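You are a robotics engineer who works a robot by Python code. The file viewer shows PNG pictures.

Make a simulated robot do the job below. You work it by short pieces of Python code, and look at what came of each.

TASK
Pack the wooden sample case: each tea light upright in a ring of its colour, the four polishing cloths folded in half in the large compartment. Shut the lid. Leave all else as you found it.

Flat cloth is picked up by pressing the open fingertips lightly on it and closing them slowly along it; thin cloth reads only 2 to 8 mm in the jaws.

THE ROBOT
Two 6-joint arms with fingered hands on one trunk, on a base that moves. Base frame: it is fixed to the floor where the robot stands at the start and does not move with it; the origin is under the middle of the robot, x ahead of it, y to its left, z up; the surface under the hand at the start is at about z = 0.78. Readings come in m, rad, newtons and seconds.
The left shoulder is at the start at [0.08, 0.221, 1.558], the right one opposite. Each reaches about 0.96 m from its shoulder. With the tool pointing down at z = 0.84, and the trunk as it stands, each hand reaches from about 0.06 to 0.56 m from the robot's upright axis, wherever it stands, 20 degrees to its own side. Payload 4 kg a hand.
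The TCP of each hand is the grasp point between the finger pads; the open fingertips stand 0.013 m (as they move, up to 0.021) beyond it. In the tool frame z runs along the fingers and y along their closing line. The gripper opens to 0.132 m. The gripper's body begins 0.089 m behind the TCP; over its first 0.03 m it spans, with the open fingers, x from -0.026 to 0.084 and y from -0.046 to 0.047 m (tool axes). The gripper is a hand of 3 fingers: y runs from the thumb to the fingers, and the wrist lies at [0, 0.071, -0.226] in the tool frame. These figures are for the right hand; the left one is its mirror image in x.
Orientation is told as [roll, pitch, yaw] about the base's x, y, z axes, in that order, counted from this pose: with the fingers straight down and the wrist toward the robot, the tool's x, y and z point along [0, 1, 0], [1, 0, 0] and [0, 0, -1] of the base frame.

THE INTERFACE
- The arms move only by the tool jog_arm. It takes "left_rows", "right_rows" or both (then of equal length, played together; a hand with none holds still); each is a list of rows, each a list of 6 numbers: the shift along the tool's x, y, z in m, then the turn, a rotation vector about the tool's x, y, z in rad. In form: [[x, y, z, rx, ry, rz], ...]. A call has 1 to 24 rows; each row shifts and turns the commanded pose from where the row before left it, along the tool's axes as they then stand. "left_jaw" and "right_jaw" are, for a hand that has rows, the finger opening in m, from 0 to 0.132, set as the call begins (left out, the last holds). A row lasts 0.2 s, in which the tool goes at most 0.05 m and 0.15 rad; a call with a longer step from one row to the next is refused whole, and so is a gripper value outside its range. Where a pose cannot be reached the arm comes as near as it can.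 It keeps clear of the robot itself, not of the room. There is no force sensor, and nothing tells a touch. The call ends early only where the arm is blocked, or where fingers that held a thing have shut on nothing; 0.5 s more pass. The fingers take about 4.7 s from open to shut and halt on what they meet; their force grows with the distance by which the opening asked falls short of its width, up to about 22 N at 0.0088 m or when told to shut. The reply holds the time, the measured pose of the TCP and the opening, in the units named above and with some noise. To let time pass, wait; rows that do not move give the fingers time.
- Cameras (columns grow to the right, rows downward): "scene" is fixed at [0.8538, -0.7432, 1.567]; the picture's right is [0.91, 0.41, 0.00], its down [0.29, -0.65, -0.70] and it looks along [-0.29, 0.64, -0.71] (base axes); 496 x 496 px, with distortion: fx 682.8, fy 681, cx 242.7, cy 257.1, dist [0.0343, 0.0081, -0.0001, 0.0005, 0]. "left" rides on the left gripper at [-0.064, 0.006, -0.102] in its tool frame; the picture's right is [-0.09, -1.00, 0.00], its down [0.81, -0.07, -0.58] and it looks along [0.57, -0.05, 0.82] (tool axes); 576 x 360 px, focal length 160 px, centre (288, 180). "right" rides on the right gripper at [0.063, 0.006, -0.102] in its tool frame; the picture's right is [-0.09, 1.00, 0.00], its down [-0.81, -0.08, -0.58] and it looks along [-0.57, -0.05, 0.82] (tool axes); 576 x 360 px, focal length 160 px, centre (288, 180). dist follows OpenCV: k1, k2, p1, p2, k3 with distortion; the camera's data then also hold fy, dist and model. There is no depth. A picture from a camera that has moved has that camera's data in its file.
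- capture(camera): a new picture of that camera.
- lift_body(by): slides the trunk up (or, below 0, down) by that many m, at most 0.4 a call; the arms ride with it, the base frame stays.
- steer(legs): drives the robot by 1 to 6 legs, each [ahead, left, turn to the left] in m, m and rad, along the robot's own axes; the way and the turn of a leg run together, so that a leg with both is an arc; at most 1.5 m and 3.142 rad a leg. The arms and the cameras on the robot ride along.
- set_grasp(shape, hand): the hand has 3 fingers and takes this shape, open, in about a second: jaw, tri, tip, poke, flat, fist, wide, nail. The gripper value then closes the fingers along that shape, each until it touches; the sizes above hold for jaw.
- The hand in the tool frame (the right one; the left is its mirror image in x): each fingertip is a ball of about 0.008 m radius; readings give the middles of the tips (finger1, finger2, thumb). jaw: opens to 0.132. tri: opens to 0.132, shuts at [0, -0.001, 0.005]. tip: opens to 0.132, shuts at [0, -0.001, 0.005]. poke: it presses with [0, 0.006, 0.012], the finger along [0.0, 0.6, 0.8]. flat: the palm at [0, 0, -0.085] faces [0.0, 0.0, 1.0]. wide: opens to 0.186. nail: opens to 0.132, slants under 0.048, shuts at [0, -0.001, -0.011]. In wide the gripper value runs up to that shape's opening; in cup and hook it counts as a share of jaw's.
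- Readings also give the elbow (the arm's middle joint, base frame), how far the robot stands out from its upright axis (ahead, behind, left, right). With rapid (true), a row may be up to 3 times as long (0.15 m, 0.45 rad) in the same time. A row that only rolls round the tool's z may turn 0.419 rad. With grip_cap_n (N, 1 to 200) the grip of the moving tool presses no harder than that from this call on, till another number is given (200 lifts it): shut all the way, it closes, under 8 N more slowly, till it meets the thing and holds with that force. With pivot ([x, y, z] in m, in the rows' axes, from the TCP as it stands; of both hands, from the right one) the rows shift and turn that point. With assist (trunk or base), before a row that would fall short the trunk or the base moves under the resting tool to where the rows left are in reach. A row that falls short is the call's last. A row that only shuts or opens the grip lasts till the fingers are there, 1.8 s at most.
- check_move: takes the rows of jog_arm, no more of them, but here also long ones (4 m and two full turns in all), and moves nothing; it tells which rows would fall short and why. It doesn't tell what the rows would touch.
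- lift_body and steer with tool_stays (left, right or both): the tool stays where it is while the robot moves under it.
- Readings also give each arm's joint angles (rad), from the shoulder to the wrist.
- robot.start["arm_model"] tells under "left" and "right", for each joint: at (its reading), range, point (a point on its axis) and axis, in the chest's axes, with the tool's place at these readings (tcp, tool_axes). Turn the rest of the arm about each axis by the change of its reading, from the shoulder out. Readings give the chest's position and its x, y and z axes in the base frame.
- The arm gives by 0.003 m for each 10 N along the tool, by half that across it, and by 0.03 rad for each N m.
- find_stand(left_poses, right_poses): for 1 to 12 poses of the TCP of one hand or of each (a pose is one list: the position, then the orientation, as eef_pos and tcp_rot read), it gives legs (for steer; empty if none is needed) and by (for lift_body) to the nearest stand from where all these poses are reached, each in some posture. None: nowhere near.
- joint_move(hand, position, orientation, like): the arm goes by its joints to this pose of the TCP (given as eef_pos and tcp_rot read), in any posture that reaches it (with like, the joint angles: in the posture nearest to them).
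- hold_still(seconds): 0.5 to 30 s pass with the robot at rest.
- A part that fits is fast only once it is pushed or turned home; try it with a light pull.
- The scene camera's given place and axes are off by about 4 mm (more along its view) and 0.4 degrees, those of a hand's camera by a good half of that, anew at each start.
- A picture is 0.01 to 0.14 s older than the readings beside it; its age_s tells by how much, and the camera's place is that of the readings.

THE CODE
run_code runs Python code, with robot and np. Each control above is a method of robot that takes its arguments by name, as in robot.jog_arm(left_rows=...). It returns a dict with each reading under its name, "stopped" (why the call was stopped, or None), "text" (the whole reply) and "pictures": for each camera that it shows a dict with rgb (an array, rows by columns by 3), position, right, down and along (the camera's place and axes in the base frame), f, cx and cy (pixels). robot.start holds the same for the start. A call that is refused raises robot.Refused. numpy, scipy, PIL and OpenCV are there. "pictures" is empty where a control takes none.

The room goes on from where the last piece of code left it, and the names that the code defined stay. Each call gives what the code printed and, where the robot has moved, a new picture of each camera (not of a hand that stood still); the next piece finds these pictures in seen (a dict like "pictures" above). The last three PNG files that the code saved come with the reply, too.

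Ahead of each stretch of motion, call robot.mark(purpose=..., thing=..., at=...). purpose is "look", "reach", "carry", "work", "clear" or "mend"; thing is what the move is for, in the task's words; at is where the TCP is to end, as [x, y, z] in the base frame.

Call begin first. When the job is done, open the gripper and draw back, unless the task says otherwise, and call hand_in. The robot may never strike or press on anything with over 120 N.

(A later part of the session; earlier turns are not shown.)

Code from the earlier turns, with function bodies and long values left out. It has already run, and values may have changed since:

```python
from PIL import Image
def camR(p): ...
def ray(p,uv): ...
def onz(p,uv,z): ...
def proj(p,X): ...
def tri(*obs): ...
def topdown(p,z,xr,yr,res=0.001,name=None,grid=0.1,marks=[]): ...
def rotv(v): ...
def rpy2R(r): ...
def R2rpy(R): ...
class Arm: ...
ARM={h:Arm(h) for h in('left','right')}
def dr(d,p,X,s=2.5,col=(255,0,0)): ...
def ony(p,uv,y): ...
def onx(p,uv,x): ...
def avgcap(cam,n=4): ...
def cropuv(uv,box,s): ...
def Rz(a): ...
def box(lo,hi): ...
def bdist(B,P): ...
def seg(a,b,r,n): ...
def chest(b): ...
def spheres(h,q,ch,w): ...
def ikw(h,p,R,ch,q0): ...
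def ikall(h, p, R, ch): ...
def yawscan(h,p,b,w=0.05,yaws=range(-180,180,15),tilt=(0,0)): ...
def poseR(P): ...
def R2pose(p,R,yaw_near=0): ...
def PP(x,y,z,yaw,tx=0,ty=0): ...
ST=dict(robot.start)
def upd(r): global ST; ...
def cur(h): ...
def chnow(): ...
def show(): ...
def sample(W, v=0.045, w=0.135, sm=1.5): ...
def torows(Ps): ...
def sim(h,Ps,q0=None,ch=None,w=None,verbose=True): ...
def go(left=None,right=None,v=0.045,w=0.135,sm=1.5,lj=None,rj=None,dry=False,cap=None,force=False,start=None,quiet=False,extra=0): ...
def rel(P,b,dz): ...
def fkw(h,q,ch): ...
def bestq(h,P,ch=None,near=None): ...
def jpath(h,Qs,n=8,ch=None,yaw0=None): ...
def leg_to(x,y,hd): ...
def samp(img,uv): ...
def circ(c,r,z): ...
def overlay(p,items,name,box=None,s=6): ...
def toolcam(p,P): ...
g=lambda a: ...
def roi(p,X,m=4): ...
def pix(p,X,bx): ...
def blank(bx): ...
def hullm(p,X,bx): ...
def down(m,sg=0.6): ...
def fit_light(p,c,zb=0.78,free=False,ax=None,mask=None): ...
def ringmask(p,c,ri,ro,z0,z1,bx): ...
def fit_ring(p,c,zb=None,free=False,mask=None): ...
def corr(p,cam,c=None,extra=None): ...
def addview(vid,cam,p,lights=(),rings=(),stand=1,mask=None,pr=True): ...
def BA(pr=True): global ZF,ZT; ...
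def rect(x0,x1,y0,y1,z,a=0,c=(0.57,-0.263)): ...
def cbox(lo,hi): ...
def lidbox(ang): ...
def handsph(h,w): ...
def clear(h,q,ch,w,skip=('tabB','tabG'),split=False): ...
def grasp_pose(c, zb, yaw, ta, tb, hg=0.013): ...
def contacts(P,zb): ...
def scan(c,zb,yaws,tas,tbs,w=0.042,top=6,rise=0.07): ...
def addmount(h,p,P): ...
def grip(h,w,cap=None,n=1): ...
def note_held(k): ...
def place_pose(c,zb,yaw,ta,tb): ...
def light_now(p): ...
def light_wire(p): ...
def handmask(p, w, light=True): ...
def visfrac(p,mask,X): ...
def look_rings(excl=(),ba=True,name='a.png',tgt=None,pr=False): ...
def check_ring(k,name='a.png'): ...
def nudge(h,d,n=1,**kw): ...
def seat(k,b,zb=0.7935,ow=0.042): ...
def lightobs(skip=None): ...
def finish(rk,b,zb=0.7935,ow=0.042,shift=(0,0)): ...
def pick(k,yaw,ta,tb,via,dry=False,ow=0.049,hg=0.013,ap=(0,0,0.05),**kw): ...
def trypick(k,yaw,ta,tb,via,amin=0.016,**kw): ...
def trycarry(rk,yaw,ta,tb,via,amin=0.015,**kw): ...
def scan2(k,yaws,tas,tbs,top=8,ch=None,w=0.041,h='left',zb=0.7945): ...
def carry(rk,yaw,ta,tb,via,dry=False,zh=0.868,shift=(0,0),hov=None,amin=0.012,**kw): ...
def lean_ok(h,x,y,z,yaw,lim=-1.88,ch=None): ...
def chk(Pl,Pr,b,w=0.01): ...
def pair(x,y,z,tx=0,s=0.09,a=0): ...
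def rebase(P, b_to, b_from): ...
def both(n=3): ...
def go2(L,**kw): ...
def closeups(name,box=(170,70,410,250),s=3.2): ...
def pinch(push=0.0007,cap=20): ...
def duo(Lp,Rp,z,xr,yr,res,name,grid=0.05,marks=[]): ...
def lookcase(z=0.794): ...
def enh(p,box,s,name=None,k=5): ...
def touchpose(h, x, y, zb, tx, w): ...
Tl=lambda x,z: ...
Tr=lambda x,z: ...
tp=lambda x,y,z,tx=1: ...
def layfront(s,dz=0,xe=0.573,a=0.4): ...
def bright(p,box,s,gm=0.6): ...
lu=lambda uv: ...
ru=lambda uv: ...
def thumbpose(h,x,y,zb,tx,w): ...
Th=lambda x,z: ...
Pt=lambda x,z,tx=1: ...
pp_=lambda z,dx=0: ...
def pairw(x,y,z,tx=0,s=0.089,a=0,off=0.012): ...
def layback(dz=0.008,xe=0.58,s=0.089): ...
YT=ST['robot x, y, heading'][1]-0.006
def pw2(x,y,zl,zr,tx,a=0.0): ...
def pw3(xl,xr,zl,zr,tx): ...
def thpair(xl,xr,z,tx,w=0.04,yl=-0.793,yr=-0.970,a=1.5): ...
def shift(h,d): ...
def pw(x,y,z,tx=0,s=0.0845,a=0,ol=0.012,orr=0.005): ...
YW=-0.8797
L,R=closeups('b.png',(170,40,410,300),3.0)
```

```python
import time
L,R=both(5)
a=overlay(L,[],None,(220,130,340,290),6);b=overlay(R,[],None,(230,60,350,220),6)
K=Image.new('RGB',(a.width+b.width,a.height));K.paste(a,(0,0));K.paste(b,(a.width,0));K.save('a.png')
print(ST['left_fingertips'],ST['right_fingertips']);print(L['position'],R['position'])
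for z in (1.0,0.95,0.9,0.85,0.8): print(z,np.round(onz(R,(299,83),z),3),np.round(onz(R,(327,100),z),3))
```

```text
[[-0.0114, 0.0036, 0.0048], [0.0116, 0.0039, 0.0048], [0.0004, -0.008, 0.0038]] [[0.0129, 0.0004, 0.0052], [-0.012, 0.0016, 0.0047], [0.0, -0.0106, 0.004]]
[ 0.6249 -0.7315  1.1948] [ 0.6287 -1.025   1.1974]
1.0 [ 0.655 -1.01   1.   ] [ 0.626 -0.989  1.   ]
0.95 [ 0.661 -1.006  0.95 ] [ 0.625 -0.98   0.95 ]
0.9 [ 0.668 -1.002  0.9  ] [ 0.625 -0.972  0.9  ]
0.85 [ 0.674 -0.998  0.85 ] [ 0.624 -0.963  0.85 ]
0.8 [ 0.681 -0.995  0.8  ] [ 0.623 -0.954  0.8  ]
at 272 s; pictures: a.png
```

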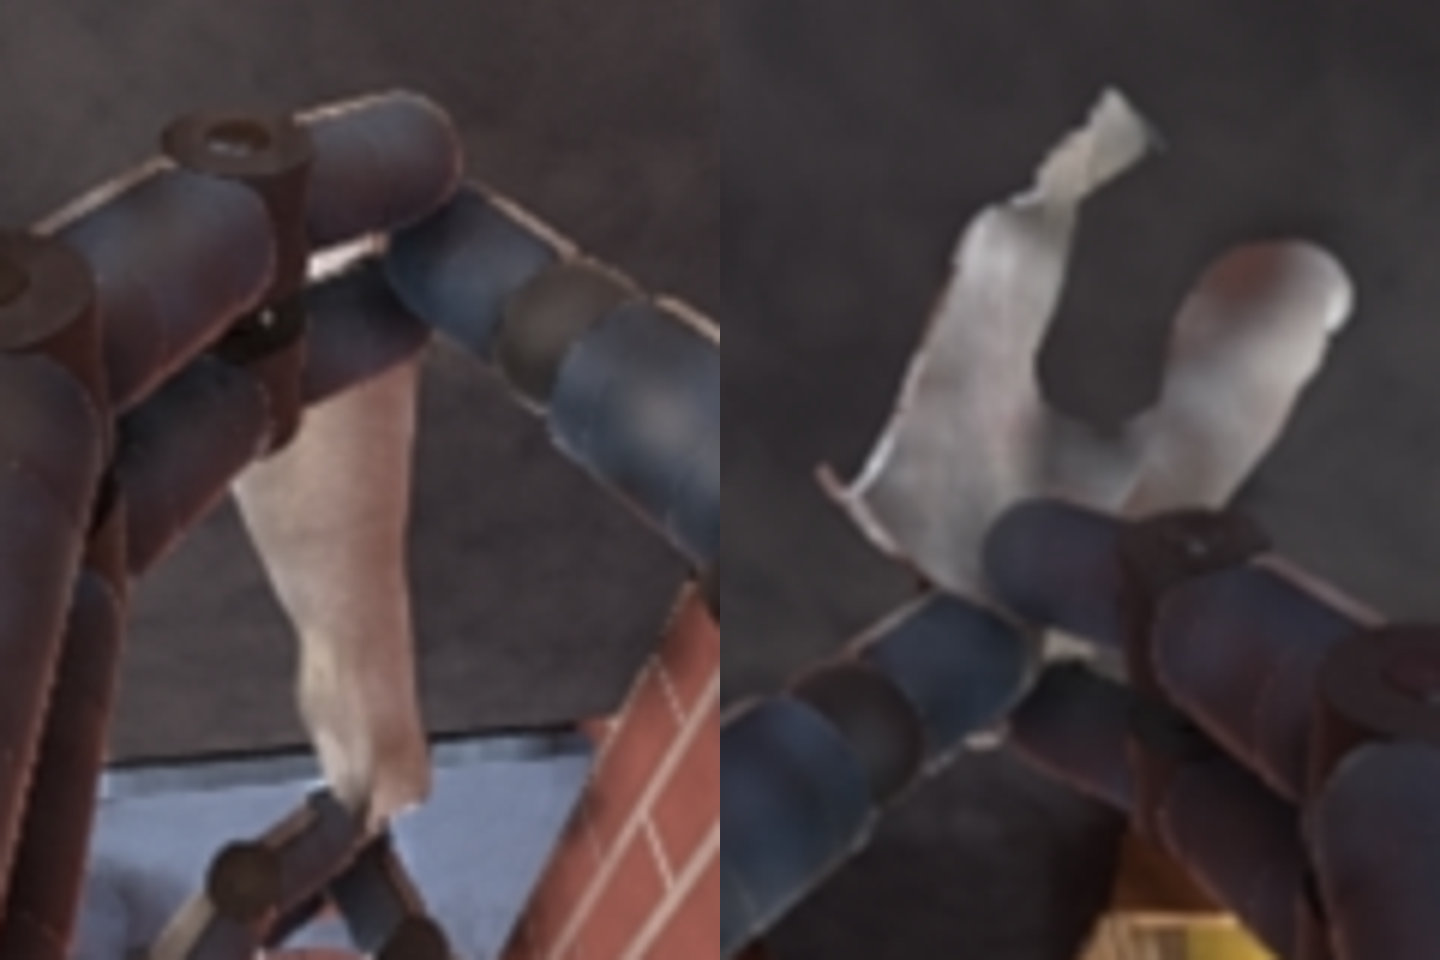

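```python
for yaw in (-176,-160):
  for ty in (25,35,45,55):
    path=[PP(0.65,-0.79,1.03,yaw,-8,ty*0.6),PP(0.65,-0.81,0.98,yaw,-5,ty),PP(0.66,-0.90,0.925,yaw,-5,ty),PP(0.66,-0.83,1.0,yaw,-8,ty*0.6),PP(0.66,-0.78,1.098,-176,-10,0)]
    Ps=sample({'left':[cur('left')]+path},0.03,0.1,1.5);print(yaw,ty,end='');o=sim('left',Ps['left'],w=0.07)
print(poseR(PP(0.66,-0.9,0.925,-176,-5,45)).round(2))
```

```text
-176 25 sim left: rows 17 err 0.0000 margin (0.11, 6, 17) dq 0.11 arm (0.1406, 'lid', 53, 6) fingers (0.1399, 'lid', 45, 4) qend [-0.32  0.33  0.    2.12 -0.28 -1.62 -2.89]
-176 35 sim left: rows 19 err 0.0000 margin (0.11, 6, 19) dq 0.11 arm (0.1281, 'lid', 48, 7) fingers (0.1331, 'lid', 45, 6) qend [-0.32  0.33  0.    2.12 -0.28 -1.62 -2.89]
-176 45 sim left: rows 22 err 0.0000 margin (0.11, 6, 22) dq 0.11 arm (0.1163, 'lid', 48, 9) fingers (0.1262, 'lid', 45, 8) qend [-0.32  0.33  0.    2.12 -0.28 -1.62 -2.89]
-176 55 sim left: rows 25 err 0.0000 margin (0.11, 6, 25) dq 0.12 arm (0.1064, 'lid', 48, 11) fingers (0.1175, 'lid', 46, 10) qend [-0.32  0.33  0.    2.12 -0.28 -1.62 -2.89]
-160 25 sim left: rows 19 err 0.0002 margin (0.11, 6, 19) dq 0.12 arm (0.1391, 'lid', 48, 7) fingers (0.1291, 'lid', 45, 6) qend [-0.32  0.33  0.    2.12 -0.28 -1.62 -2.89]
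-160 35 sim left: rows 21 err 0.0001 margin (0.11, 6, 21) dq 0.10 arm (0.1261, 'lid', 48, 8) fingers (0.1233, 'lid', 45, 7) qend [-0.32  0.33  0.    2.12 -0.28 -1.62 -2.89]
-160 45 sim left: rows 23 err 0.0001 margin (0.11, 6, 23) dq 0.11 arm (0.1155, 'lid', 48, 10) fingers (0.117, 'lid', 45, 9) qend [-0.32  0.33  0.    2.12 -0.28 -1.62 -2.89]
-160 55 sim left: rows 26 err 0.0001 margin (0.11, 6, 26) dq 0.11 arm (0.1047, 'lid', 48, 11) fingers (0.1124, 'lid', 46, 11) qend [-0.32  0.33  0.    2.12 -0.28 -1.62 -2.89]
[[ 0.04 -1.    0.08]
 [-0.7  -0.08 -0.71]
 [ 0.71 -0.03 -0.7 ]]
at 272 s; pictures: none, as the robot has not moved
```

```python
robot.mark(purpose="mend",thing="white polishing cloth",at=[0.66,-0.9,0.925])
L0,R0=L,R
r=go([PP(0.645,-0.785,1.03,-176,-8,15),PP(0.645,-0.79,0.97,-176,-6,32)],v=0.025,w=0.09,sm=1.5,lj=0.09);show()
L,R=both(4)
a=overlay(L,[],None,(200,100,380,360),4);b=overlay(R,[],None,(210,50,390,310),4)
K=Image.new('RGB',(a.width+b.width,a.height));K.paste(a,(0,0));K.paste(b,(a.width,0));K.save('a.png')
```

```text
Traceback (most recent call last):
  File "code125", line 3, in <module>
    r=go([PP(0.645,-0.785,1.03,-176,-8,15),PP(0.645,-0.79,0.97,-176,-6,32)],v=0.025,w=0.09,sm=1.5,lj=0.09);show()
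  File "code7", line 62, in go
    if L is not None: W[h]=[(start or {}).get(h,cur(h))]+list(L)
                                                ~~~^^^
  File "code7", line 18, in cur
    def cur(h): return R2pose(ST[h+'_eef_pos'],rpy2R(ST[h+'_tcp_rot']),YAW[h])
                                               ~~~~~^^^^^^^^^^^^^^^^^^
  File "code4", line 5, in rpy2R
    def rpy2R(r): return Rot.from_euler('xyz',r).as_matrix()@R0
                         ~~~~~~~~~~~~~~~~~~~~~~~~~~~~~~~~~~~^~~
ValueError: matmul: Input operand 1 does not have enough dimensions (has 0, gufunc core with signature (n?,k),(k,m?)->(n?,m?) requires 1)
at 272 s; pictures: none, as the robot has not moved
```

```python
Lprev,Rprev=L0,R0
R0=np.array([[0,1,0],[1,0,0],[0,0,-1.]])
import types,dis
used={}
def names(c):
    o={i.argval for i in dis.get_instructions(c) if i.opname in('LOAD_GLOBAL','LOAD_NAME')}
    for k in c.co_consts:
        if isinstance(k,types.CodeType): o|=names(k)
    return o
G=dict(globals())
for n,f in G.items():
    if isinstance(f,types.FunctionType) and f.__code__.co_filename.startswith('code'):
        for g in names(f.__code__):
            if g in G and not callable(G[g]) and not isinstance(G[g],types.ModuleType): used.setdefault(g,[]).append(n)
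print(used)
print(cur('left').round(3),cur('right').round(3))
```

```text
{'R0': ['rpy2R', 'R2rpy', 'poseR', 'R2pose', 'grasp_pose'], 'robot': ['avgcap', 'go', 'grip', 'note_held', 'nudge', 'pick', 'carry', 'finish', 'pinch'], 'CC': ['lidbox', 'cbox'], 'CA': ['lidbox', 'cbox'], 'ARM': ['spheres', 'ikw', 'ikall', 'sim', 'fkw', 'lean_ok'], 'NF': ['clear', 'handmask', 'pick'], 'OBS': ['clear', 'visfrac', 'lightobs', 'pick', 'carry'], 'YAW': ['upd', 'cur', 'show', 'go', 'jpath'], 'ST': ['cur', 'chnow', 'show', 'sim', 'leg_to', 'look_rings', 'pick'], 'JAW': ['sim', 'go', 'grip', 'pinch'], 'CMD': ['go'], 'CS': ['circ', 'light_wire', 'handmask', 'carry'], 'SS': ['pix', 'blank', 'down'], 'TR': ['fit_light', 'light_wire', 'pick'], 'TH': ['fit_light', 'addview', 'BA', 'light_wire', 'pick'], 'ZF': ['fit_ring', 'addview', 'BA', 'look_rings', 'check_ring', 'lightobs'], 'RO': ['fit_ring', 'look_rings', 'check_ring'], 'RI': ['fit_ring', 'look_rings', 'check_ring'], 'RH': ['fit_ring', 'addview', 'BA', 'look_rings', 'check_ring'], 'CAL': ['corr', 'BA'], 'OBSV': ['addview', 'BA'], 'RG': ['addview', 'BA', 'look_rings', 'check_ring', 'seat', 'lightobs', 'carry', 'finish', 'trycarry', 'scan2'], 'ZT': ['addview', 'BA', 'note_held', 'lightobs', 'pick'], 'TL': ['addview', 'BA', 'note_held', 'lightobs', 'pick'], 'VIEWS': ['addview', 'BA'], 'MOUNT': ['addmount'], 'HELD': ['note_held', 'place_pose', 'light_now', 'pick', 'carry', 'finish', 'trycarry'], 'NV': ['look_rings'], 'DONE': ['lightobs', 'finish'], 'NAME': ['pick', 'carry', 'finish'], 'TOE': ['pair', 'touchpose', 'thumbpose'], 'wj': ['Tl', 'Tr'], 'TC': ['tp'], 'SP': ['tp', 'pp_'], 'CY': ['layfront', 'layback'], 'PC': ['pp_'], 's': ['pw2', 'pw3', 'thpair'], 'YT': ['pw3', 'thpair']}
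[ 0.653 -0.796  1.098 -3.071 -0.179  0.003] [ 0.659 -0.964  1.098  3.075 -0.18   0.005]
at 272 s; pictures: none, as the robot has not moved
```

```python
r=go([PP(0.645,-0.785,1.03,-176,-8,15),PP(0.645,-0.79,0.97,-176,-6,32)],v=0.025,w=0.09,sm=1.5,lj=0.09);show()
L,R=both(4)
a=overlay(L,[],None,(200,100,380,360),4);b=overlay(R,[],None,(210,50,390,310),4)
K=Image.new('RGB',(a.width+b.width,a.height));K.paste(a,(0,0));K.paste(b,(a.width,0));K.save('a.png')
```

```text
sim left: rows 8 err 0.0000 margin (0.153, 6, 1) dq 0.10 arm (0.1208, 'lid', 48, 8) fingers (0.1186, 'lid', 45, 8) qend [-0.05  0.07  0.    1.97  0.35 -1.18 -2.8 ]
  off left [-0.5 -0.3  0.7 -2.5  0.5 -1. ]
t 274.6 stopped None base [0.0837, -0.8801, -0.001] chest [0.0902, -0.8796, 1.4103]
  left [ 0.6445 -0.7903  0.9707] [-176.1   -6.    31.9] w 0.091 q [-0.05  0.06  0.    1.98  0.35 -1.18 -2.8 ]
  right [ 0.6592 -0.9636  1.0983] [176.2 -10.3   0.3] w 0.0 q [-0.36  0.33  0.    2.12 -0.32 -1.62 -2.87]
at 275 s; pictures: scene, left, a.png
```

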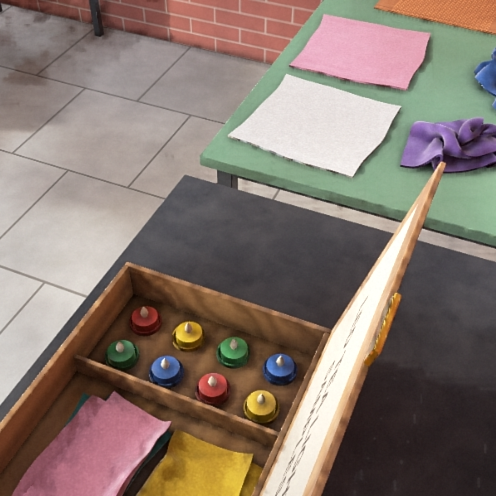

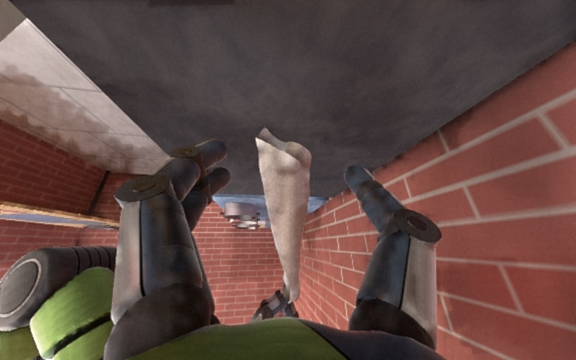

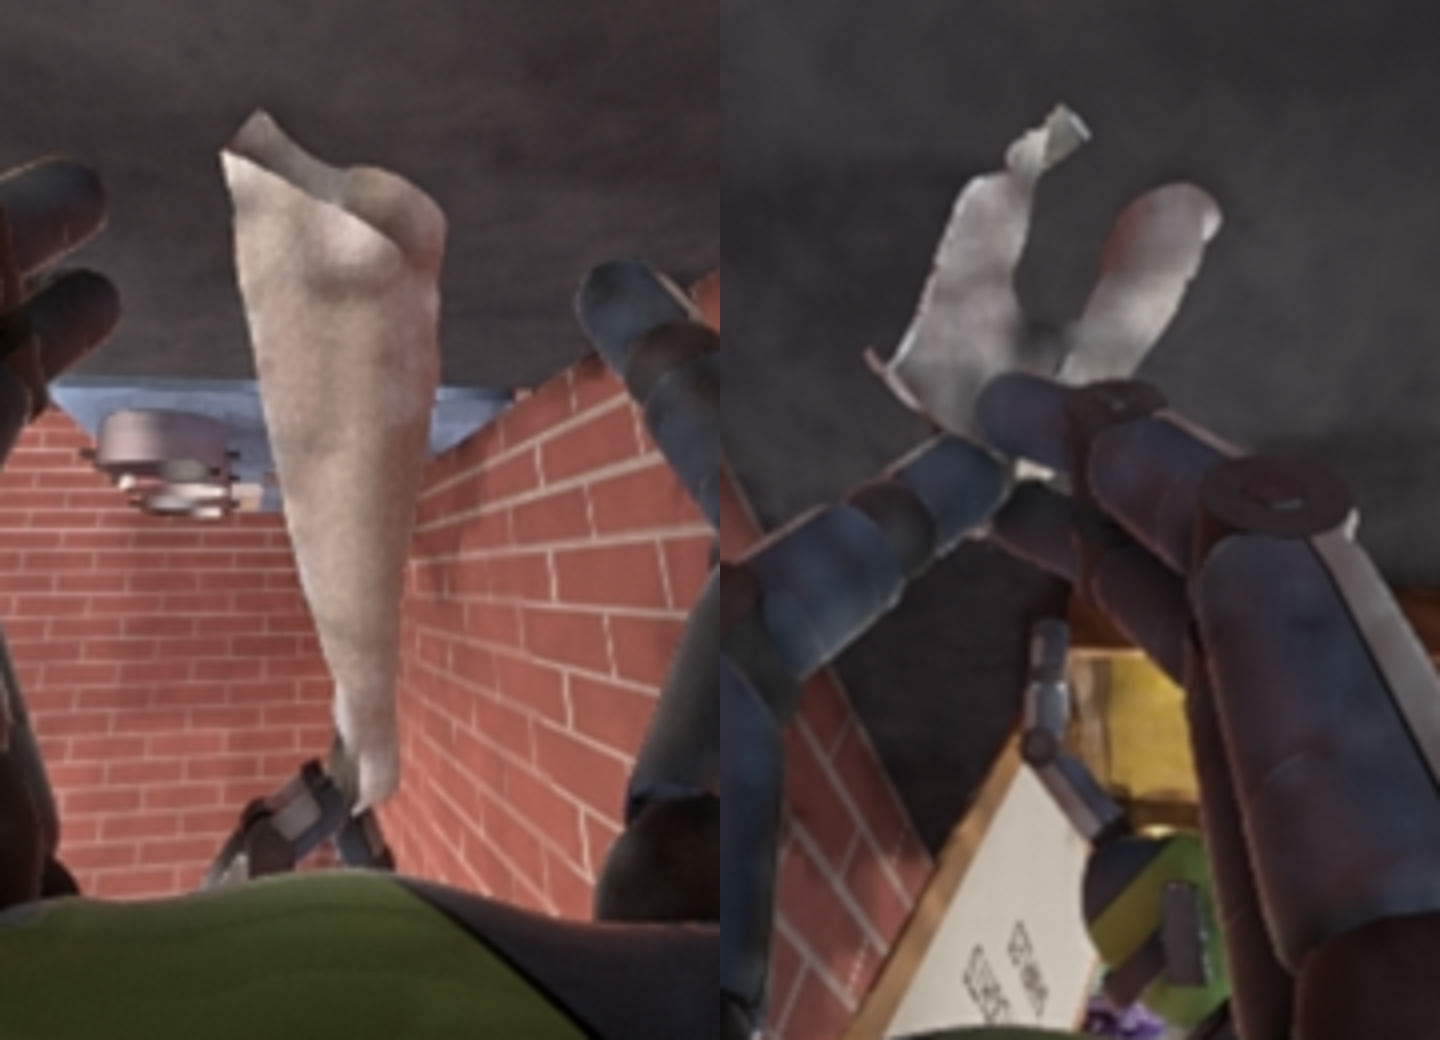

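```python
L,R=both(8)
pin=cur('right')[:3]+poseR(cur('right'))@np.array([0,-0.005,0.005]);print('pinch',pin.round(3),'cam',L['position'])
for nm,uv in dict(c1=(255.3,137.7),c2=(265,127),e1=(302,164),e2=(287,142),e3=(311,155),m=(270,215)).items():
    print(nm,[(np.round(ony(L,uv,y),3).tolist(),round(float(np.linalg.norm(ony(L,uv,y)-pin)),3)) for y in (-0.90,-0.93,-0.96,-0.99)])
def contrast(p,lo=30,hi=230):
    q=dict(p);q['rgb']=((p['rgb'].astype(float)-lo)*255/(hi-lo)).clip(0,255);return q
a=overlay(contrast(L,60,220),[],None,(240,115,330,215),9);b=overlay(contrast(L,60,220),[],None,(240,215,330,315),9)
K=Image.new('RGB',(a.width+b.width,a.height));K.paste(a.rotate(180),(0,0));K.paste(b.rotate(180),(a.width,0));K.save('a.png')
```

```text
pinch [ 0.665 -0.964  1.094] cam [ 0.6268 -0.6837  1.0207]
c1 [([0.612, -0.9, 0.861], 0.248), ([0.61, -0.93, 0.839], 0.264), ([0.608, -0.96, 0.817], 0.283), ([0.606, -0.99, 0.794], 0.307)]
c2 [([0.626, -0.9, 0.838], 0.267), ([0.626, -0.93, 0.812], 0.287), ([0.626, -0.96, 0.787], 0.31), ([0.626, -0.99, 0.762], 0.336)]
e1 [([0.687, -0.9, 0.903], 0.203), ([0.695, -0.93, 0.886], 0.213), ([0.704, -0.96, 0.87], 0.228), ([0.712, -0.99, 0.854], 0.247)]
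e2 [([0.663, -0.9, 0.864], 0.239), ([0.668, -0.93, 0.842], 0.255), ([0.673, -0.96, 0.82], 0.274), ([0.679, -0.99, 0.798], 0.297)]
e3 [([0.703, -0.9, 0.885], 0.222), ([0.713, -0.93, 0.866], 0.236), ([0.724, -0.96, 0.847], 0.254), ([0.734, -0.99, 0.829], 0.276)]
m [([0.639, -0.9, 0.983], 0.131), ([0.641, -0.93, 0.978], 0.124), ([0.642, -0.96, 0.973], 0.124), ([0.644, -0.99, 0.967], 0.131)]
at 275 s; pictures: a.png
```

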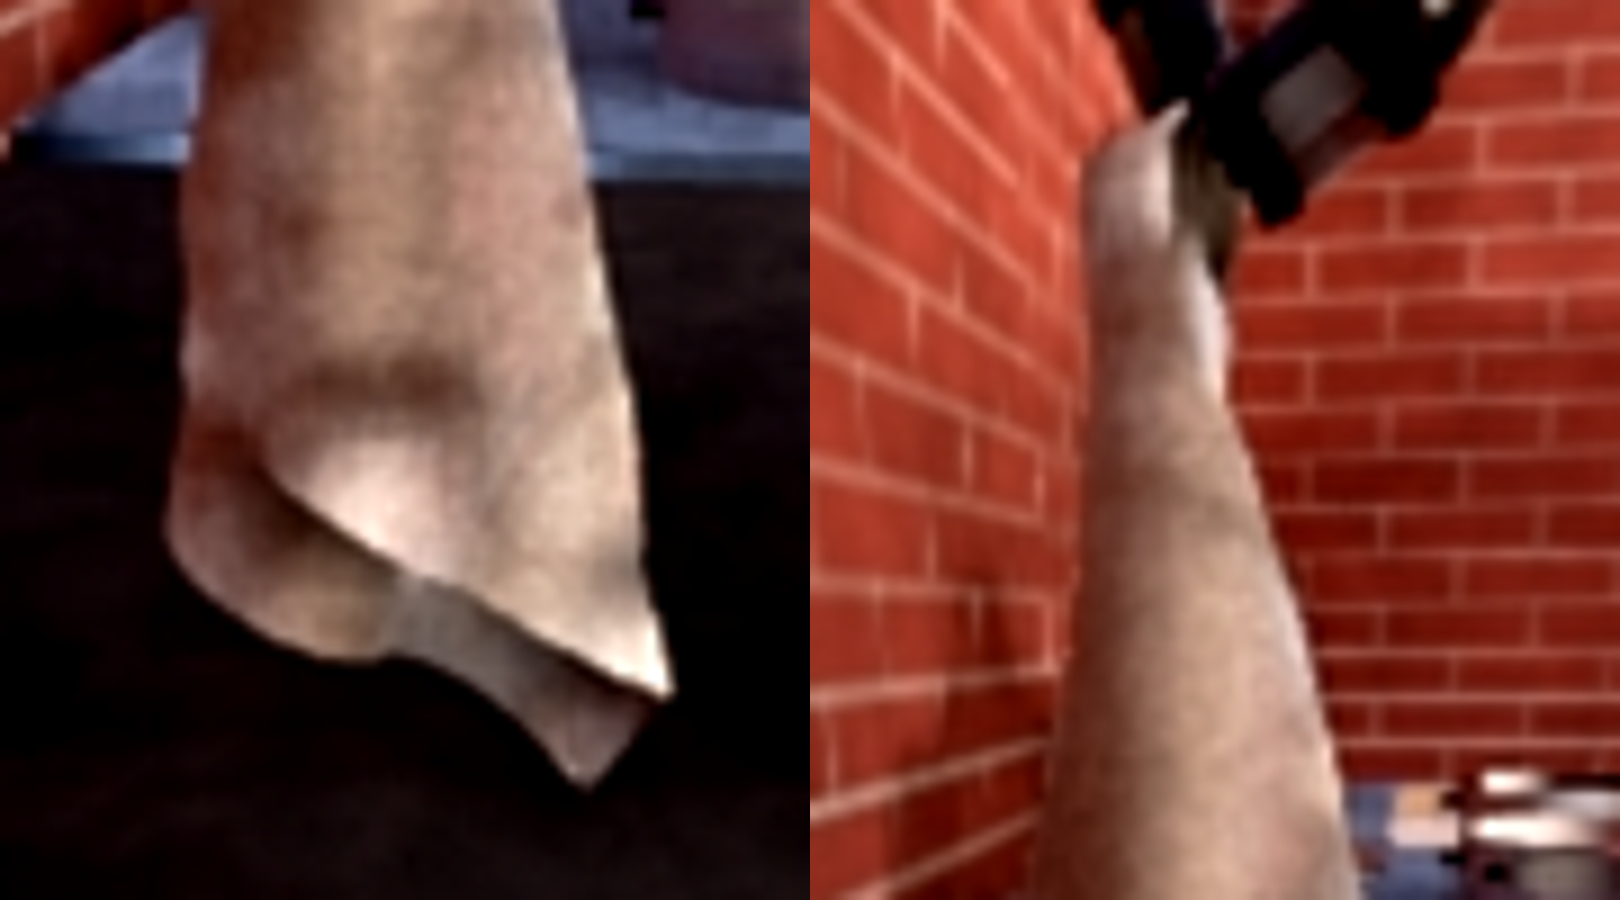

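```python
def raypts(p,uv,ys): return [np.array([ony(p,uv,y)]) for y in ys]
ys=np.arange(-0.84,-1.011,-0.02)
it=raypts(L,(255.3,137.7),ys)+raypts(L,(265,127),ys)+raypts(L,(302,164),ys)
a=overlay(Lprev,it,None,(220,130,340,290),6);b=overlay(R,it,None,(240,60,360,220),6)
K=Image.new('RGB',(a.width+b.width,a.height));K.paste(a,(0,0));K.paste(b,(a.width,0));K.save('a.png')
for nm,uv in dict(c1=(255.3,137.7),c2=(265,127),e1=(302,164)).items():
    print(nm,[(round(y,2),proj(Lprev,np.array([ony(L,uv,y)]))[0].round().tolist(),proj(R,np.array([ony(L,uv,y)]))[0].round().tolist()) for y in ys[::2]])
```

```text
c1 [(np.float64(-0.84), [245.0, 133.0], [333.0, 169.0]), (np.float64(-0.88), [244.0, 146.0], [333.0, 145.0]), (np.float64(-0.92), [243.0, 156.0], [334.0, 121.0]), (np.float64(-0.96), [243.0, 164.0], [335.0, 97.0]), (np.float64(-1.0), [242.0, 171.0], [335.0, 73.0])]
c2 [(np.float64(-0.84), [251.0, 130.0], [327.0, 165.0]), (np.float64(-0.88), [251.0, 142.0], [327.0, 141.0]), (np.float64(-0.92), [250.0, 152.0], [326.0, 118.0]), (np.float64(-0.96), [250.0, 159.0], [325.0, 96.0]), (np.float64(-1.0), [250.0, 165.0], [325.0, 74.0])]
e1 [(np.float64(-0.84), [277.0, 142.0], [305.0, 178.0]), (np.float64(-0.88), [278.0, 157.0], [299.0, 156.0]), (np.float64(-0.92), [280.0, 168.0], [292.0, 133.0]), (np.float64(-0.96), [281.0, 177.0], [285.0, 109.0]), (np.float64(-1.0), [282.0, 184.0], [278.0, 85.0])]
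at 275 s; pictures: a.png
```

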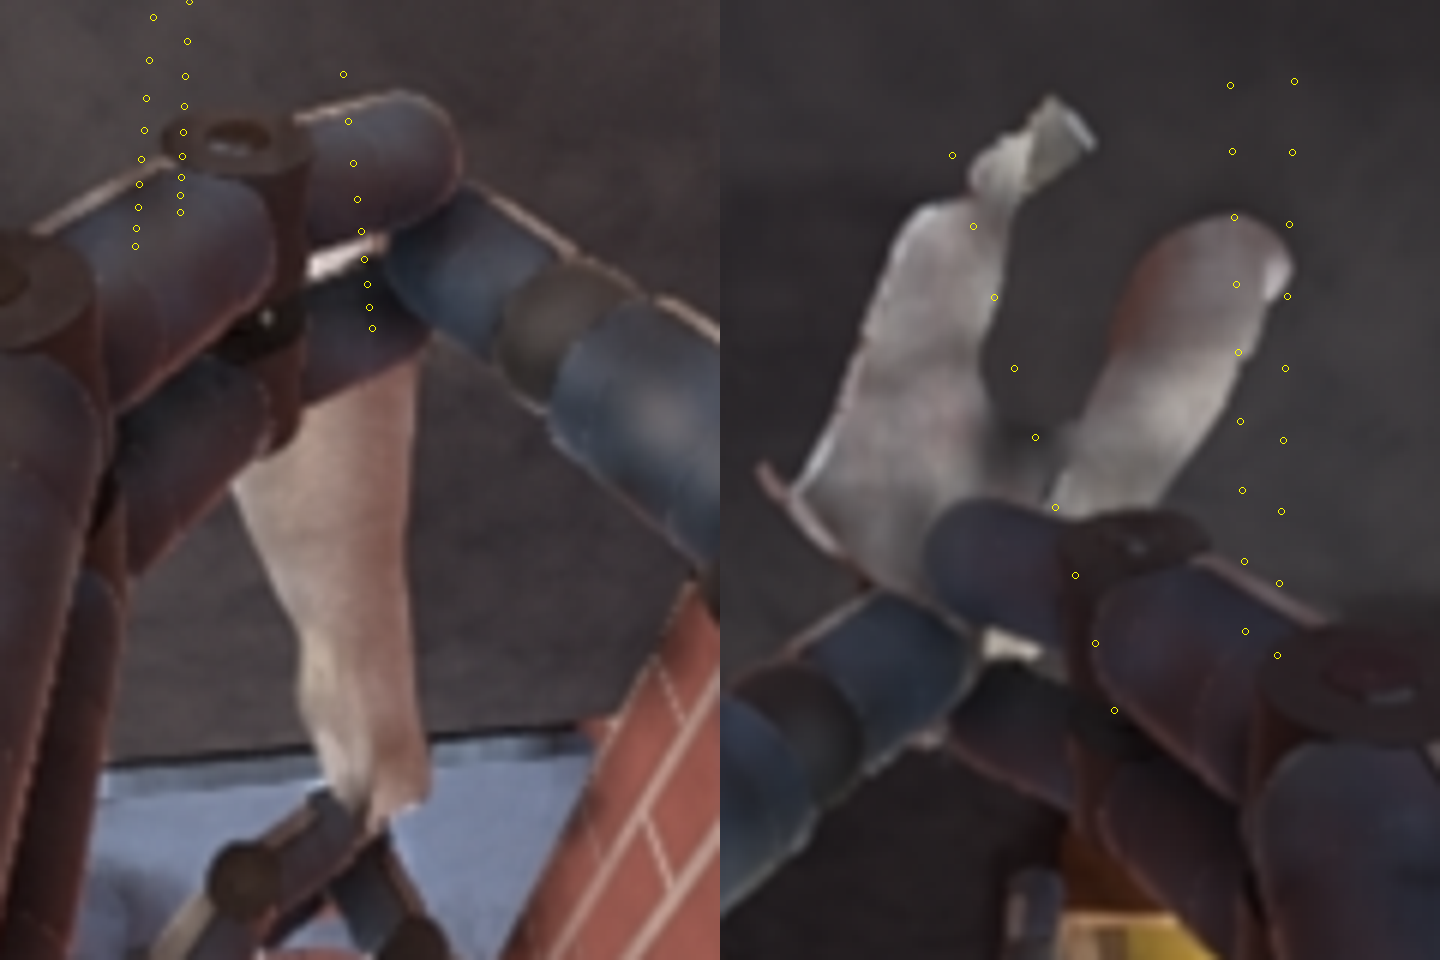

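```python
pr=[PP(0.662,-0.995,1.065,172,-10,0),PP(0.668,-1.07,0.985,163,-8,0),PP(0.675,-1.17,0.885,152,-5,-5),PP(0.68,-1.25,0.825,143,-3,-10)]
pl=[PP(0.648,-0.80,0.97,-176,-6,28),PP(0.655,-0.83,0.965,-176,-5,20),PP(0.67,-0.90,0.95,-180,-2,10),PP(0.685,-0.97,0.93,-186,0,2)]
Ps=go(pl,pr,v=0.022,w=0.07,sm=2,lj=0.046,dry=True)
```

```text
sim left: rows 21 err 0.0002 margin (0.207, 6, 1) dq 0.07 arm (0.1216, 'lid', 48, 0) fingers (0.1217, 'lid', 45, 0) qend [-0.59  0.46  0.    1.42 -0.29 -1.24 -2.65]
 sim right: rows 21 err 0.0001 margin (0.136, 6, 1) dq 0.06 arm (0.1231, 'tabB', 48, 21) fingers (0.2853, 'wall', 45, 21) qend [ 0.32  0.23  0.    1.44 -0.07 -1.03 -2.74]
at 275 s; pictures: none, as the robot has not moved
```

```python
r=go(pl,pr,v=0.022,w=0.07,sm=2,lj=0.046,quiet=True);show()
L,R=closeups('b.png',(130,40,450,330),2.5);duo(L,R,0.788,(0.54,0.82),(-1.32,-0.90),0.00055,'a.png')
```

```text
t 280.0 stopped None base [0.0837, -0.8802, -0.001] chest [0.0906, -0.8809, 1.4103]
  left [ 0.6854 -0.9701  0.93  ] [-185.9    0.     2.1] w 0.0455 q [-0.59  0.45  0.    1.43 -0.3  -1.24 -2.64]
  right [ 0.6802 -1.2497  0.8255] [143.2  -3.2 -10. ] w 0.0 q [ 0.32  0.22  0.    1.46 -0.07 -1.02 -2.74]
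at 280 s; pictures: scene, right, left, b.png, a.png
```

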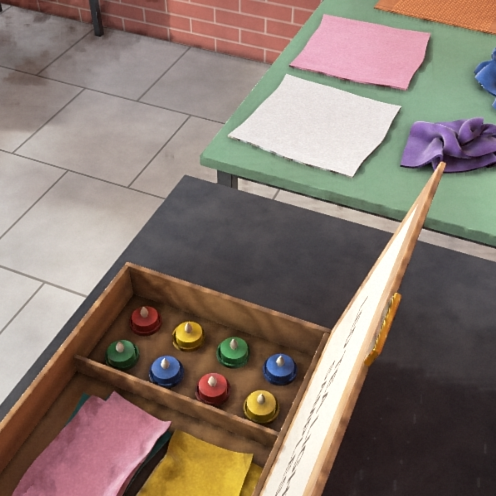

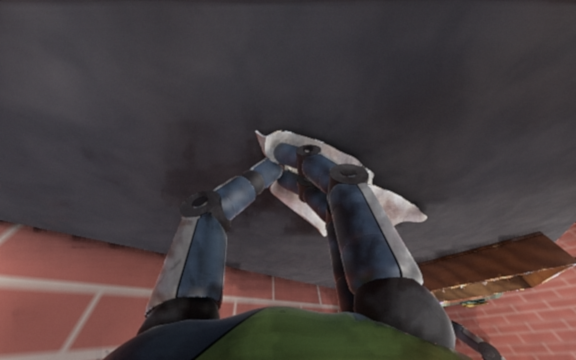

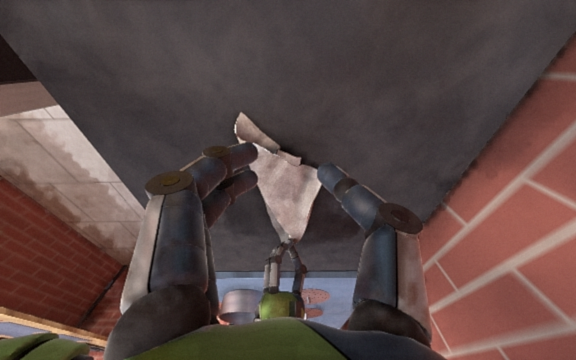

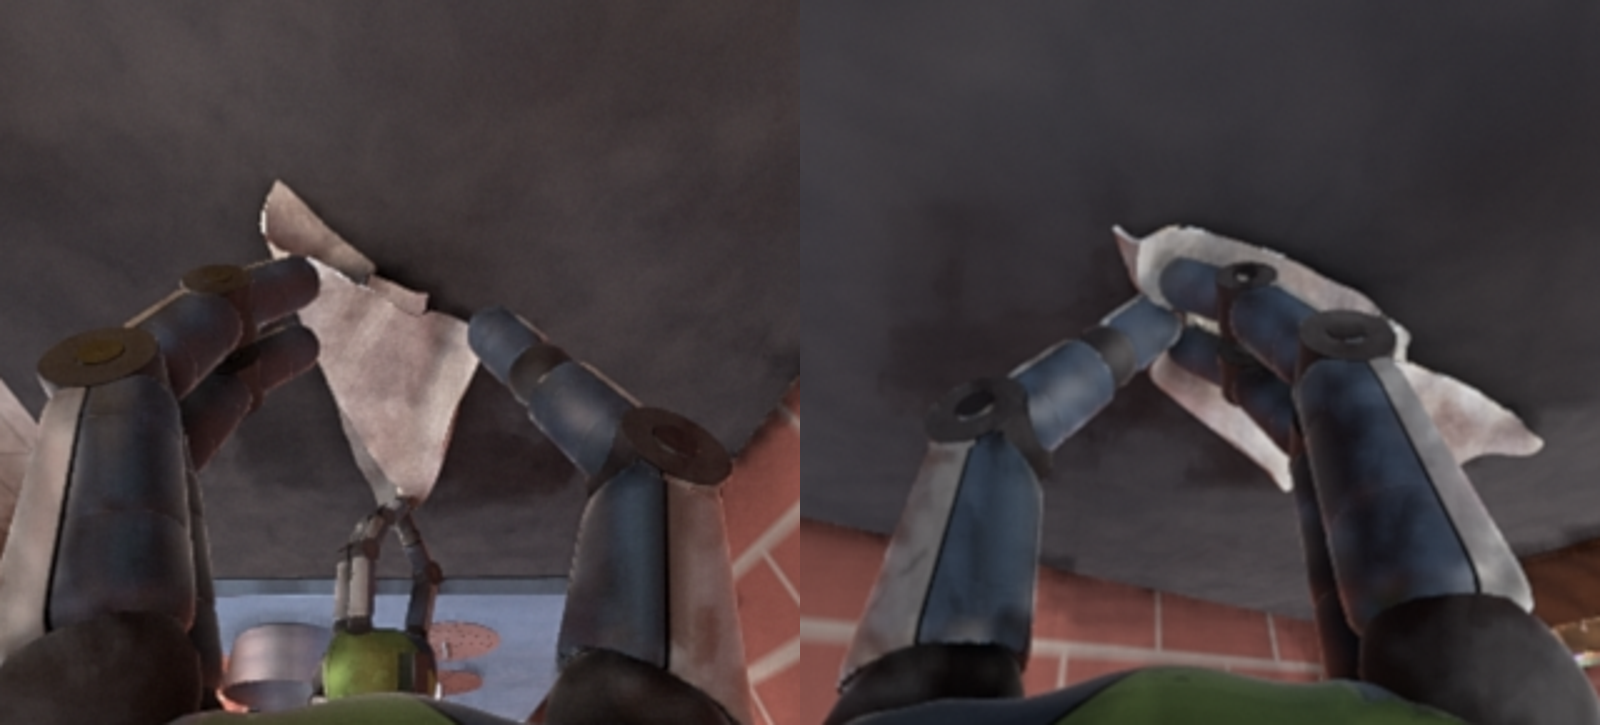

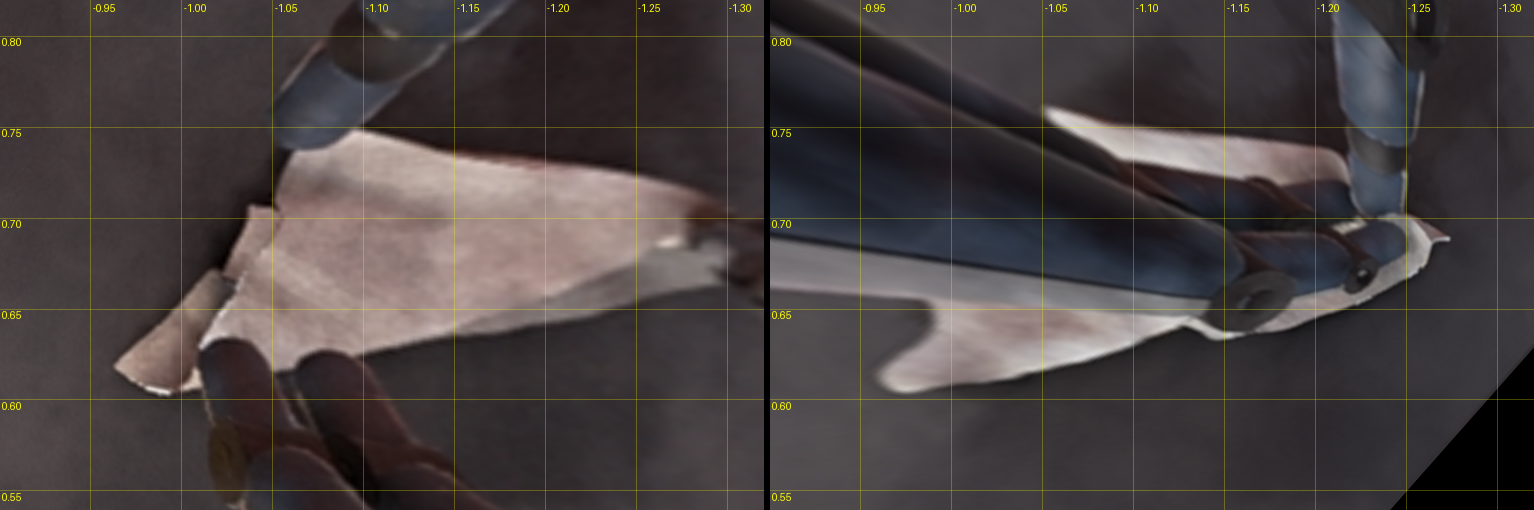

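```python
def thp(x,y,z,tx,a,w=0.046):
    P=pair(0.7,-1,0.8,tx,0.09,a)[0].copy();P[:3]=np.array([x,y,z])-poseR(P)@np.array([0,-(w/2+0.009),0.004]);return P
path=[thp(0.735,-1.05,0.85,8,-15),thp(0.74,-1.085,0.80,12,-18),thp(0.74,-1.085,0.7895,12,-18),thp(0.795,-1.11,0.7895,12,-30),thp(0.795,-1.11,0.7895,2,-30)]
Ps=go(path,v=0.02,dry=True)
print(ARM['left'].rng)
```

```text
sim left: rows 15 err 0.0827 margin (0.09, 6, 13) dq 0.29 arm (0.1203, 'tabB', 48, 10) fingers (0.2344, 'wall', 45, 15) qend [-0.65  0.84  0.    0.43 -0.13 -0.62 -2.9 ]
[[-1.8675  1.8675]
 [-1.1519  2.1642]
 [ 0.      0.    ]
 [ 0.0349  2.5656]
 [-2.8623  2.8623]
 [-2.0071  2.0071]
 [-3.002   3.002 ]]
at 280 s; pictures: none, as the robot has not moved
```

```python
path=[thp(0.735,-1.05,0.85,8,-15),thp(0.74,-1.085,0.80,12,-18),thp(0.74,-1.085,0.7895,12,-18),thp(0.795,-1.11,0.7895,12,-28),thp(0.795,-1.11,0.7895,2,-28)]
for b in [(0.125,-0.95,-0.3),(0.125,-0.93,-0.35),(0.125,-0.97,-0.35),(0.125,-1.0,-0.2)]:
    print(b);b0=np.array(ST['robot x, y, heading']);q={h:np.array(ST[h+'_joint angles']) for h in('left','right')};mg={h:9 for h in q}
    for u in np.linspace(0,1,9):
        bb=b0+(np.array(b)-b0)*u;ch=chest((*bb,1.41))
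        for h in q:
            o=sim(h,[cur(h),cur(h)],q0=q[h],ch=ch,verbose=False);q[h]=o['q'];mg[h]=min(mg[h],o['mg'])
    print(mg,{h:q[h].round(2) for h in q})
    Ps=sample({'left':[cur('left')]+path},0.02,0.1,1.5);sim('left',Ps['left'],q0=q['left'],ch=ch,w=0.046)
```

```text
(0.125, -0.95, -0.3)
{'left': 0.243, 'right': 0.27} {'left': array([-0.2 ,  0.1 ,  0.  ,  1.92, -0.23, -1.36, -2.76]), 'right': array([-0.17,  0.27,  0.  ,  1.39, -0.2 , -1.04, -2.52])}
 sim left: rows 15 err 0.0001 margin (0.096, 6, 13) dq 0.12 arm (0.095, 'tabB', 48, 15) fingers (0.1787, 'wall', 45, 13) qend [-0.31  0.47  0.    1.   -0.16 -0.83 -2.88]
(0.125, -0.93, -0.35)
{'left': 0.278, 'right': 0.27} {'left': array([-0.19,  0.1 ,  0.  ,  1.93, -0.26, -1.37, -2.72]), 'right': array([-0.18,  0.31,  0.  ,  1.33, -0.18, -1.01, -2.56])}
 sim left: rows 15 err 0.0001 margin (0.13, 6, 13) dq 0.12 arm (0.095, 'tabB', 48, 15) fingers (0.1787, 'wall', 45, 13) qend [-0.29  0.47  0.    1.   -0.18 -0.84 -2.84]
(0.125, -0.97, -0.35)
{'left': 0.195, 'right': 0.27} {'left': array([-0.1 ,  0.05,  0.  ,  1.98, -0.2 , -1.36, -2.81]), 'right': array([-0.26,  0.3 ,  0.  ,  1.35, -0.23, -1.03, -2.47])}
 sim left: rows 15 err 0.0001 margin (0.048, 6, 13) dq 0.10 arm (0.095, 'tabB', 48, 15) fingers (0.1787, 'wall', 45, 13) qend [-0.23  0.39  0.    1.13 -0.13 -0.87 -2.93]
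(0.125, -1.0, -0.2)
{'left': 0.149, 'right': 0.27} {'left': array([-0.2 ,  0.11,  0.  ,  1.92, -0.16, -1.34, -2.85]), 'right': array([-0.17,  0.2 ,  0.  ,  1.49, -0.26, -1.09, -2.42])}
 sim left: rows 15 err 0.0001 margin (0.003, 6, 13) dq 0.12 arm (0.095, 'tabB', 48, 15) fingers (0.1787, 'wall', 45, 13) qend [-0.33  0.46  0.    1.02 -0.1  -0.83 -2.99]
at 280 s; pictures: none, as the robot has not moved
```

```python
r=upd(robot.steer(legs=[leg_to(0.12,-0.925,-0.35)],tool_stays='both'));show()
if not r['stopped']:
    r=go([thp(0.735,-1.045,0.865,6,-14),thp(0.742,-1.08,0.825,10,-18)],v=0.025,w=0.08,sm=1.5);show()
    L,R=closeups('b.png',(130,40,450,330),2.5);duo(L,R,0.786,(0.56,0.84),(-1.30,-0.92),0.0005,'a.png')
```

```text
t 283.5 stopped None base [0.1232, -0.9233, -0.356] chest [0.1261, -0.9251, 1.4103]
  left [ 0.6841 -0.9738  0.9297] [-186.4    0.     2.1] w 0.0455 q [-0.21  0.09  0.    1.93 -0.26 -1.37 -2.71]
  right [ 0.6767 -1.2534  0.8258] [142.5  -3.  -10. ] w 0.0 q [-0.17  0.31  0.    1.34 -0.18 -1.02 -2.57]
 sim left: rows 8 err 0.0002 margin (0.291, 6, 1) dq 0.11 arm (0.1309, 'tabB', 48, 8) fingers (0.2287, 'wall', 45, 8) qend [-0.32  0.38  0.    1.28 -0.23 -1.19 -2.68]
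  off left [-0.6  0.1 -0.1 -1.5  1.4 -2.3]
t 285.6 stopped None base [0.1232, -0.9232, -0.356] chest [0.1264, -0.9253, 1.4103]
  left [ 0.7115 -1.0725  0.8344] [-194.1    9.6   -3.2] w 0.0455 q [-0.32  0.38  0.    1.29 -0.24 -1.2  -2.68]
  right [ 0.6765 -1.2534  0.8257] [142.5  -3.  -10. ] w 0.0 q [-0.17  0.3   0.    1.34 -0.18 -1.02 -2.57]
at 286 s; pictures: scene, right, left, b.png, a.png
```

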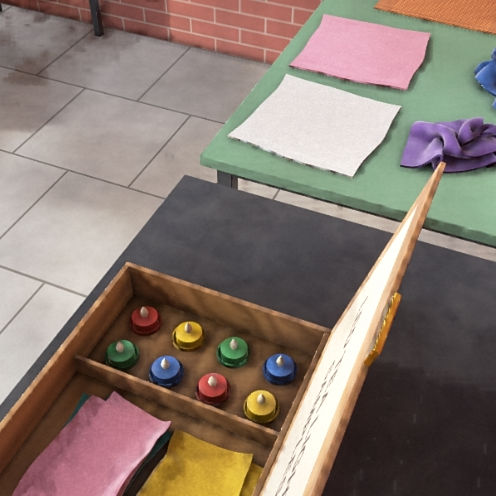

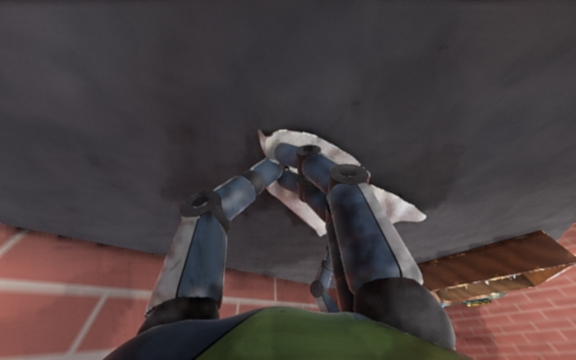

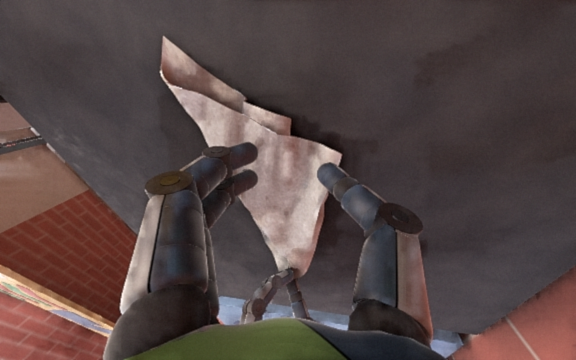

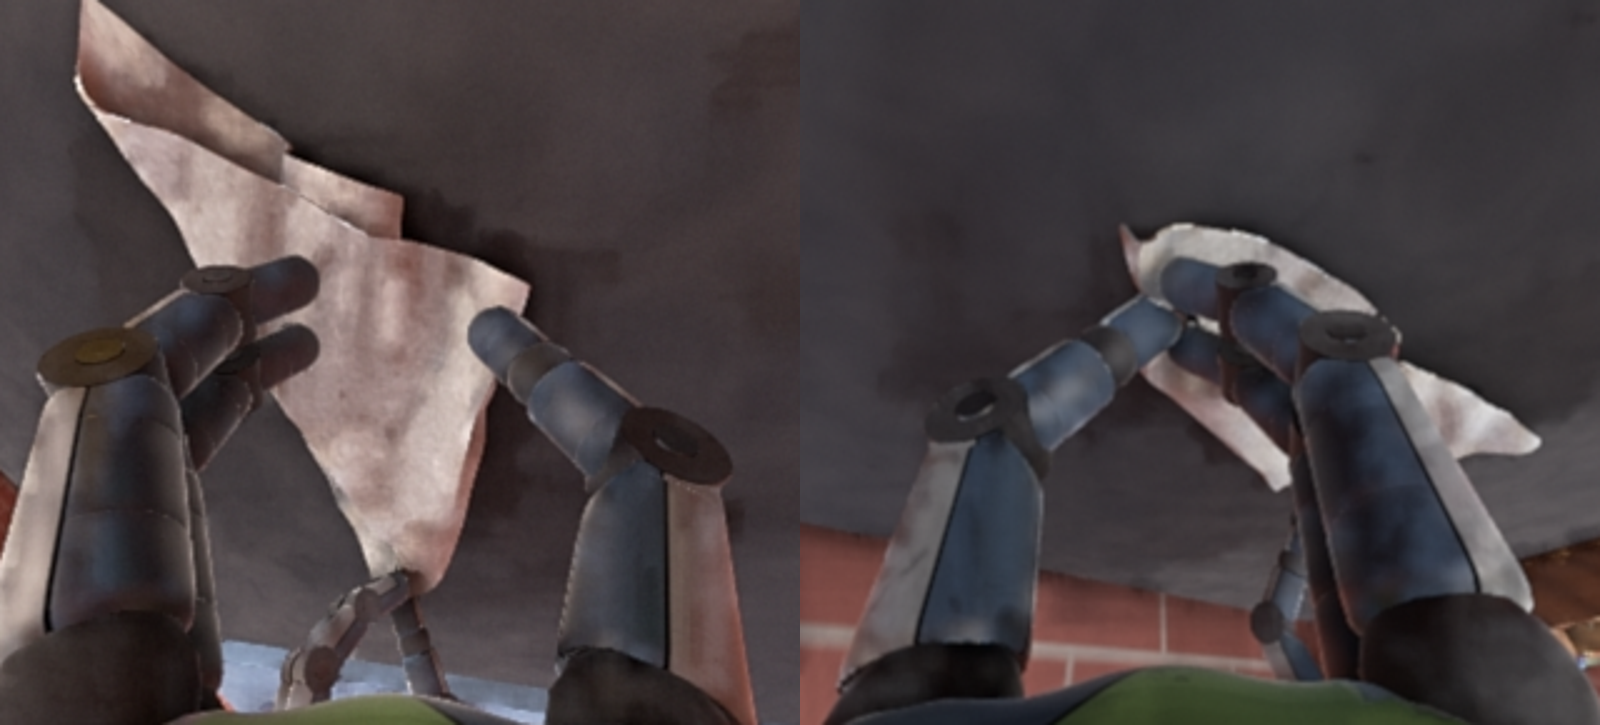

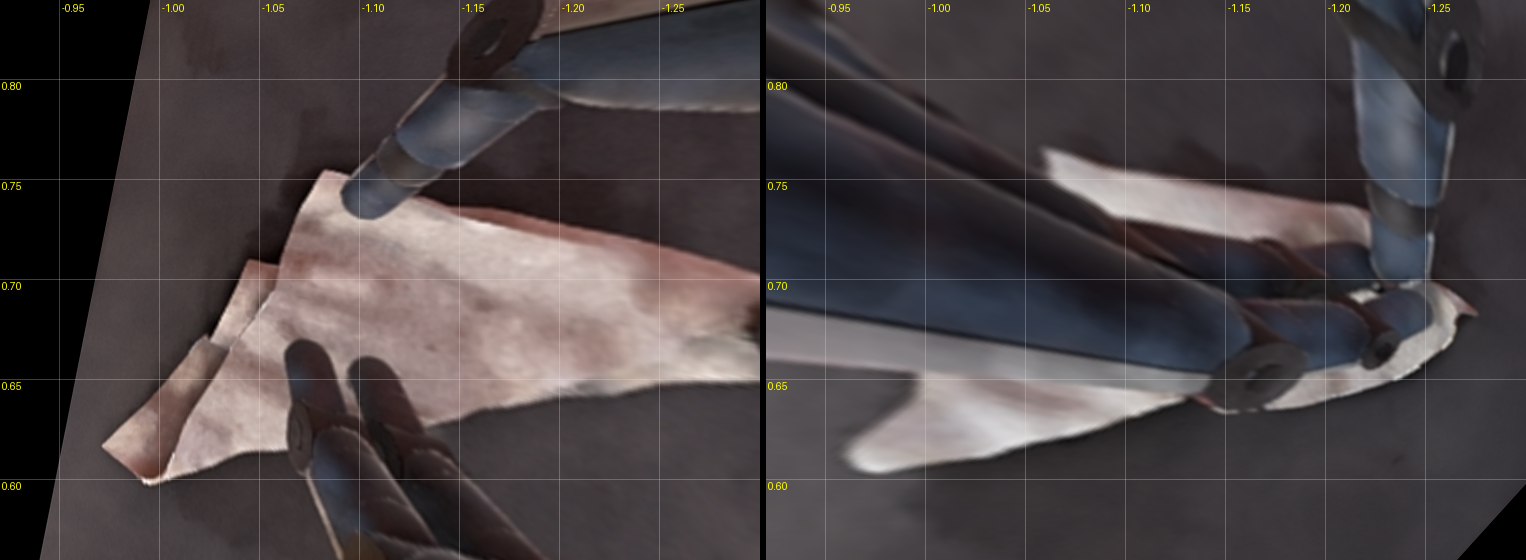

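```python
print(tri((L,(341.5,154)),(R,(322,236))))
r=go([thp(0.737,-1.100,0.803,16,-20),thp(0.737,-1.100,0.7895,16,-20),thp(0.760,-1.110,0.7895,16,-24),thp(0.783,-1.126,0.7895,16,-27)],v=[0.012,0.006,0.009,0.009],w=0.06,sm=0.8);show()
print(ST['left_fingertips'],(cur('left')[:3]+poseR(cur('left'))@np.array(ST['left_fingertips'][2])).round(4))
L,R=closeups('b.png',(130,40,450,330),2.5);duo(L,R,0.784,(0.58,0.86),(-1.30,-0.92),0.0005,'a.png')
```

```text
(array([ 0.7532, -1.0771,  0.7962]), [0.001, 0.001])
 sim left: rows 12 err 0.0002 margin (0.181, 6, 12) dq 0.09 arm (0.0941, 'tabB', 48, 7) fingers (0.1846, 'wall', 45, 12) qend [-0.31  0.72  0.    0.62 -0.15 -0.95 -2.82]
  off left [ 0.4  0.7  1.7  2.5 -2.8  5.1]
t 288.5 stopped None base [0.1231, -0.9232, -0.356] chest [0.1254, -0.9248, 1.4104]
  left [ 0.756  -1.1139  0.8038] [-202.9   14.1   -7. ] w 0.045 q [-0.31  0.71  0.    0.65 -0.15 -0.96 -2.82]
  right [ 0.6761 -1.2531  0.8262] [142.5  -3.  -10. ] w 0.0 q [-0.17  0.3   0.    1.34 -0.18 -1.02 -2.57]
[[-0.012, 0.0298, 0.0046], [0.0118, 0.0307, 0.004], [0.0, -0.0305, 0.0038]] [ 0.7822 -1.1248  0.7919]
at 289 s; pictures: scene, left, b.png, a.png
```

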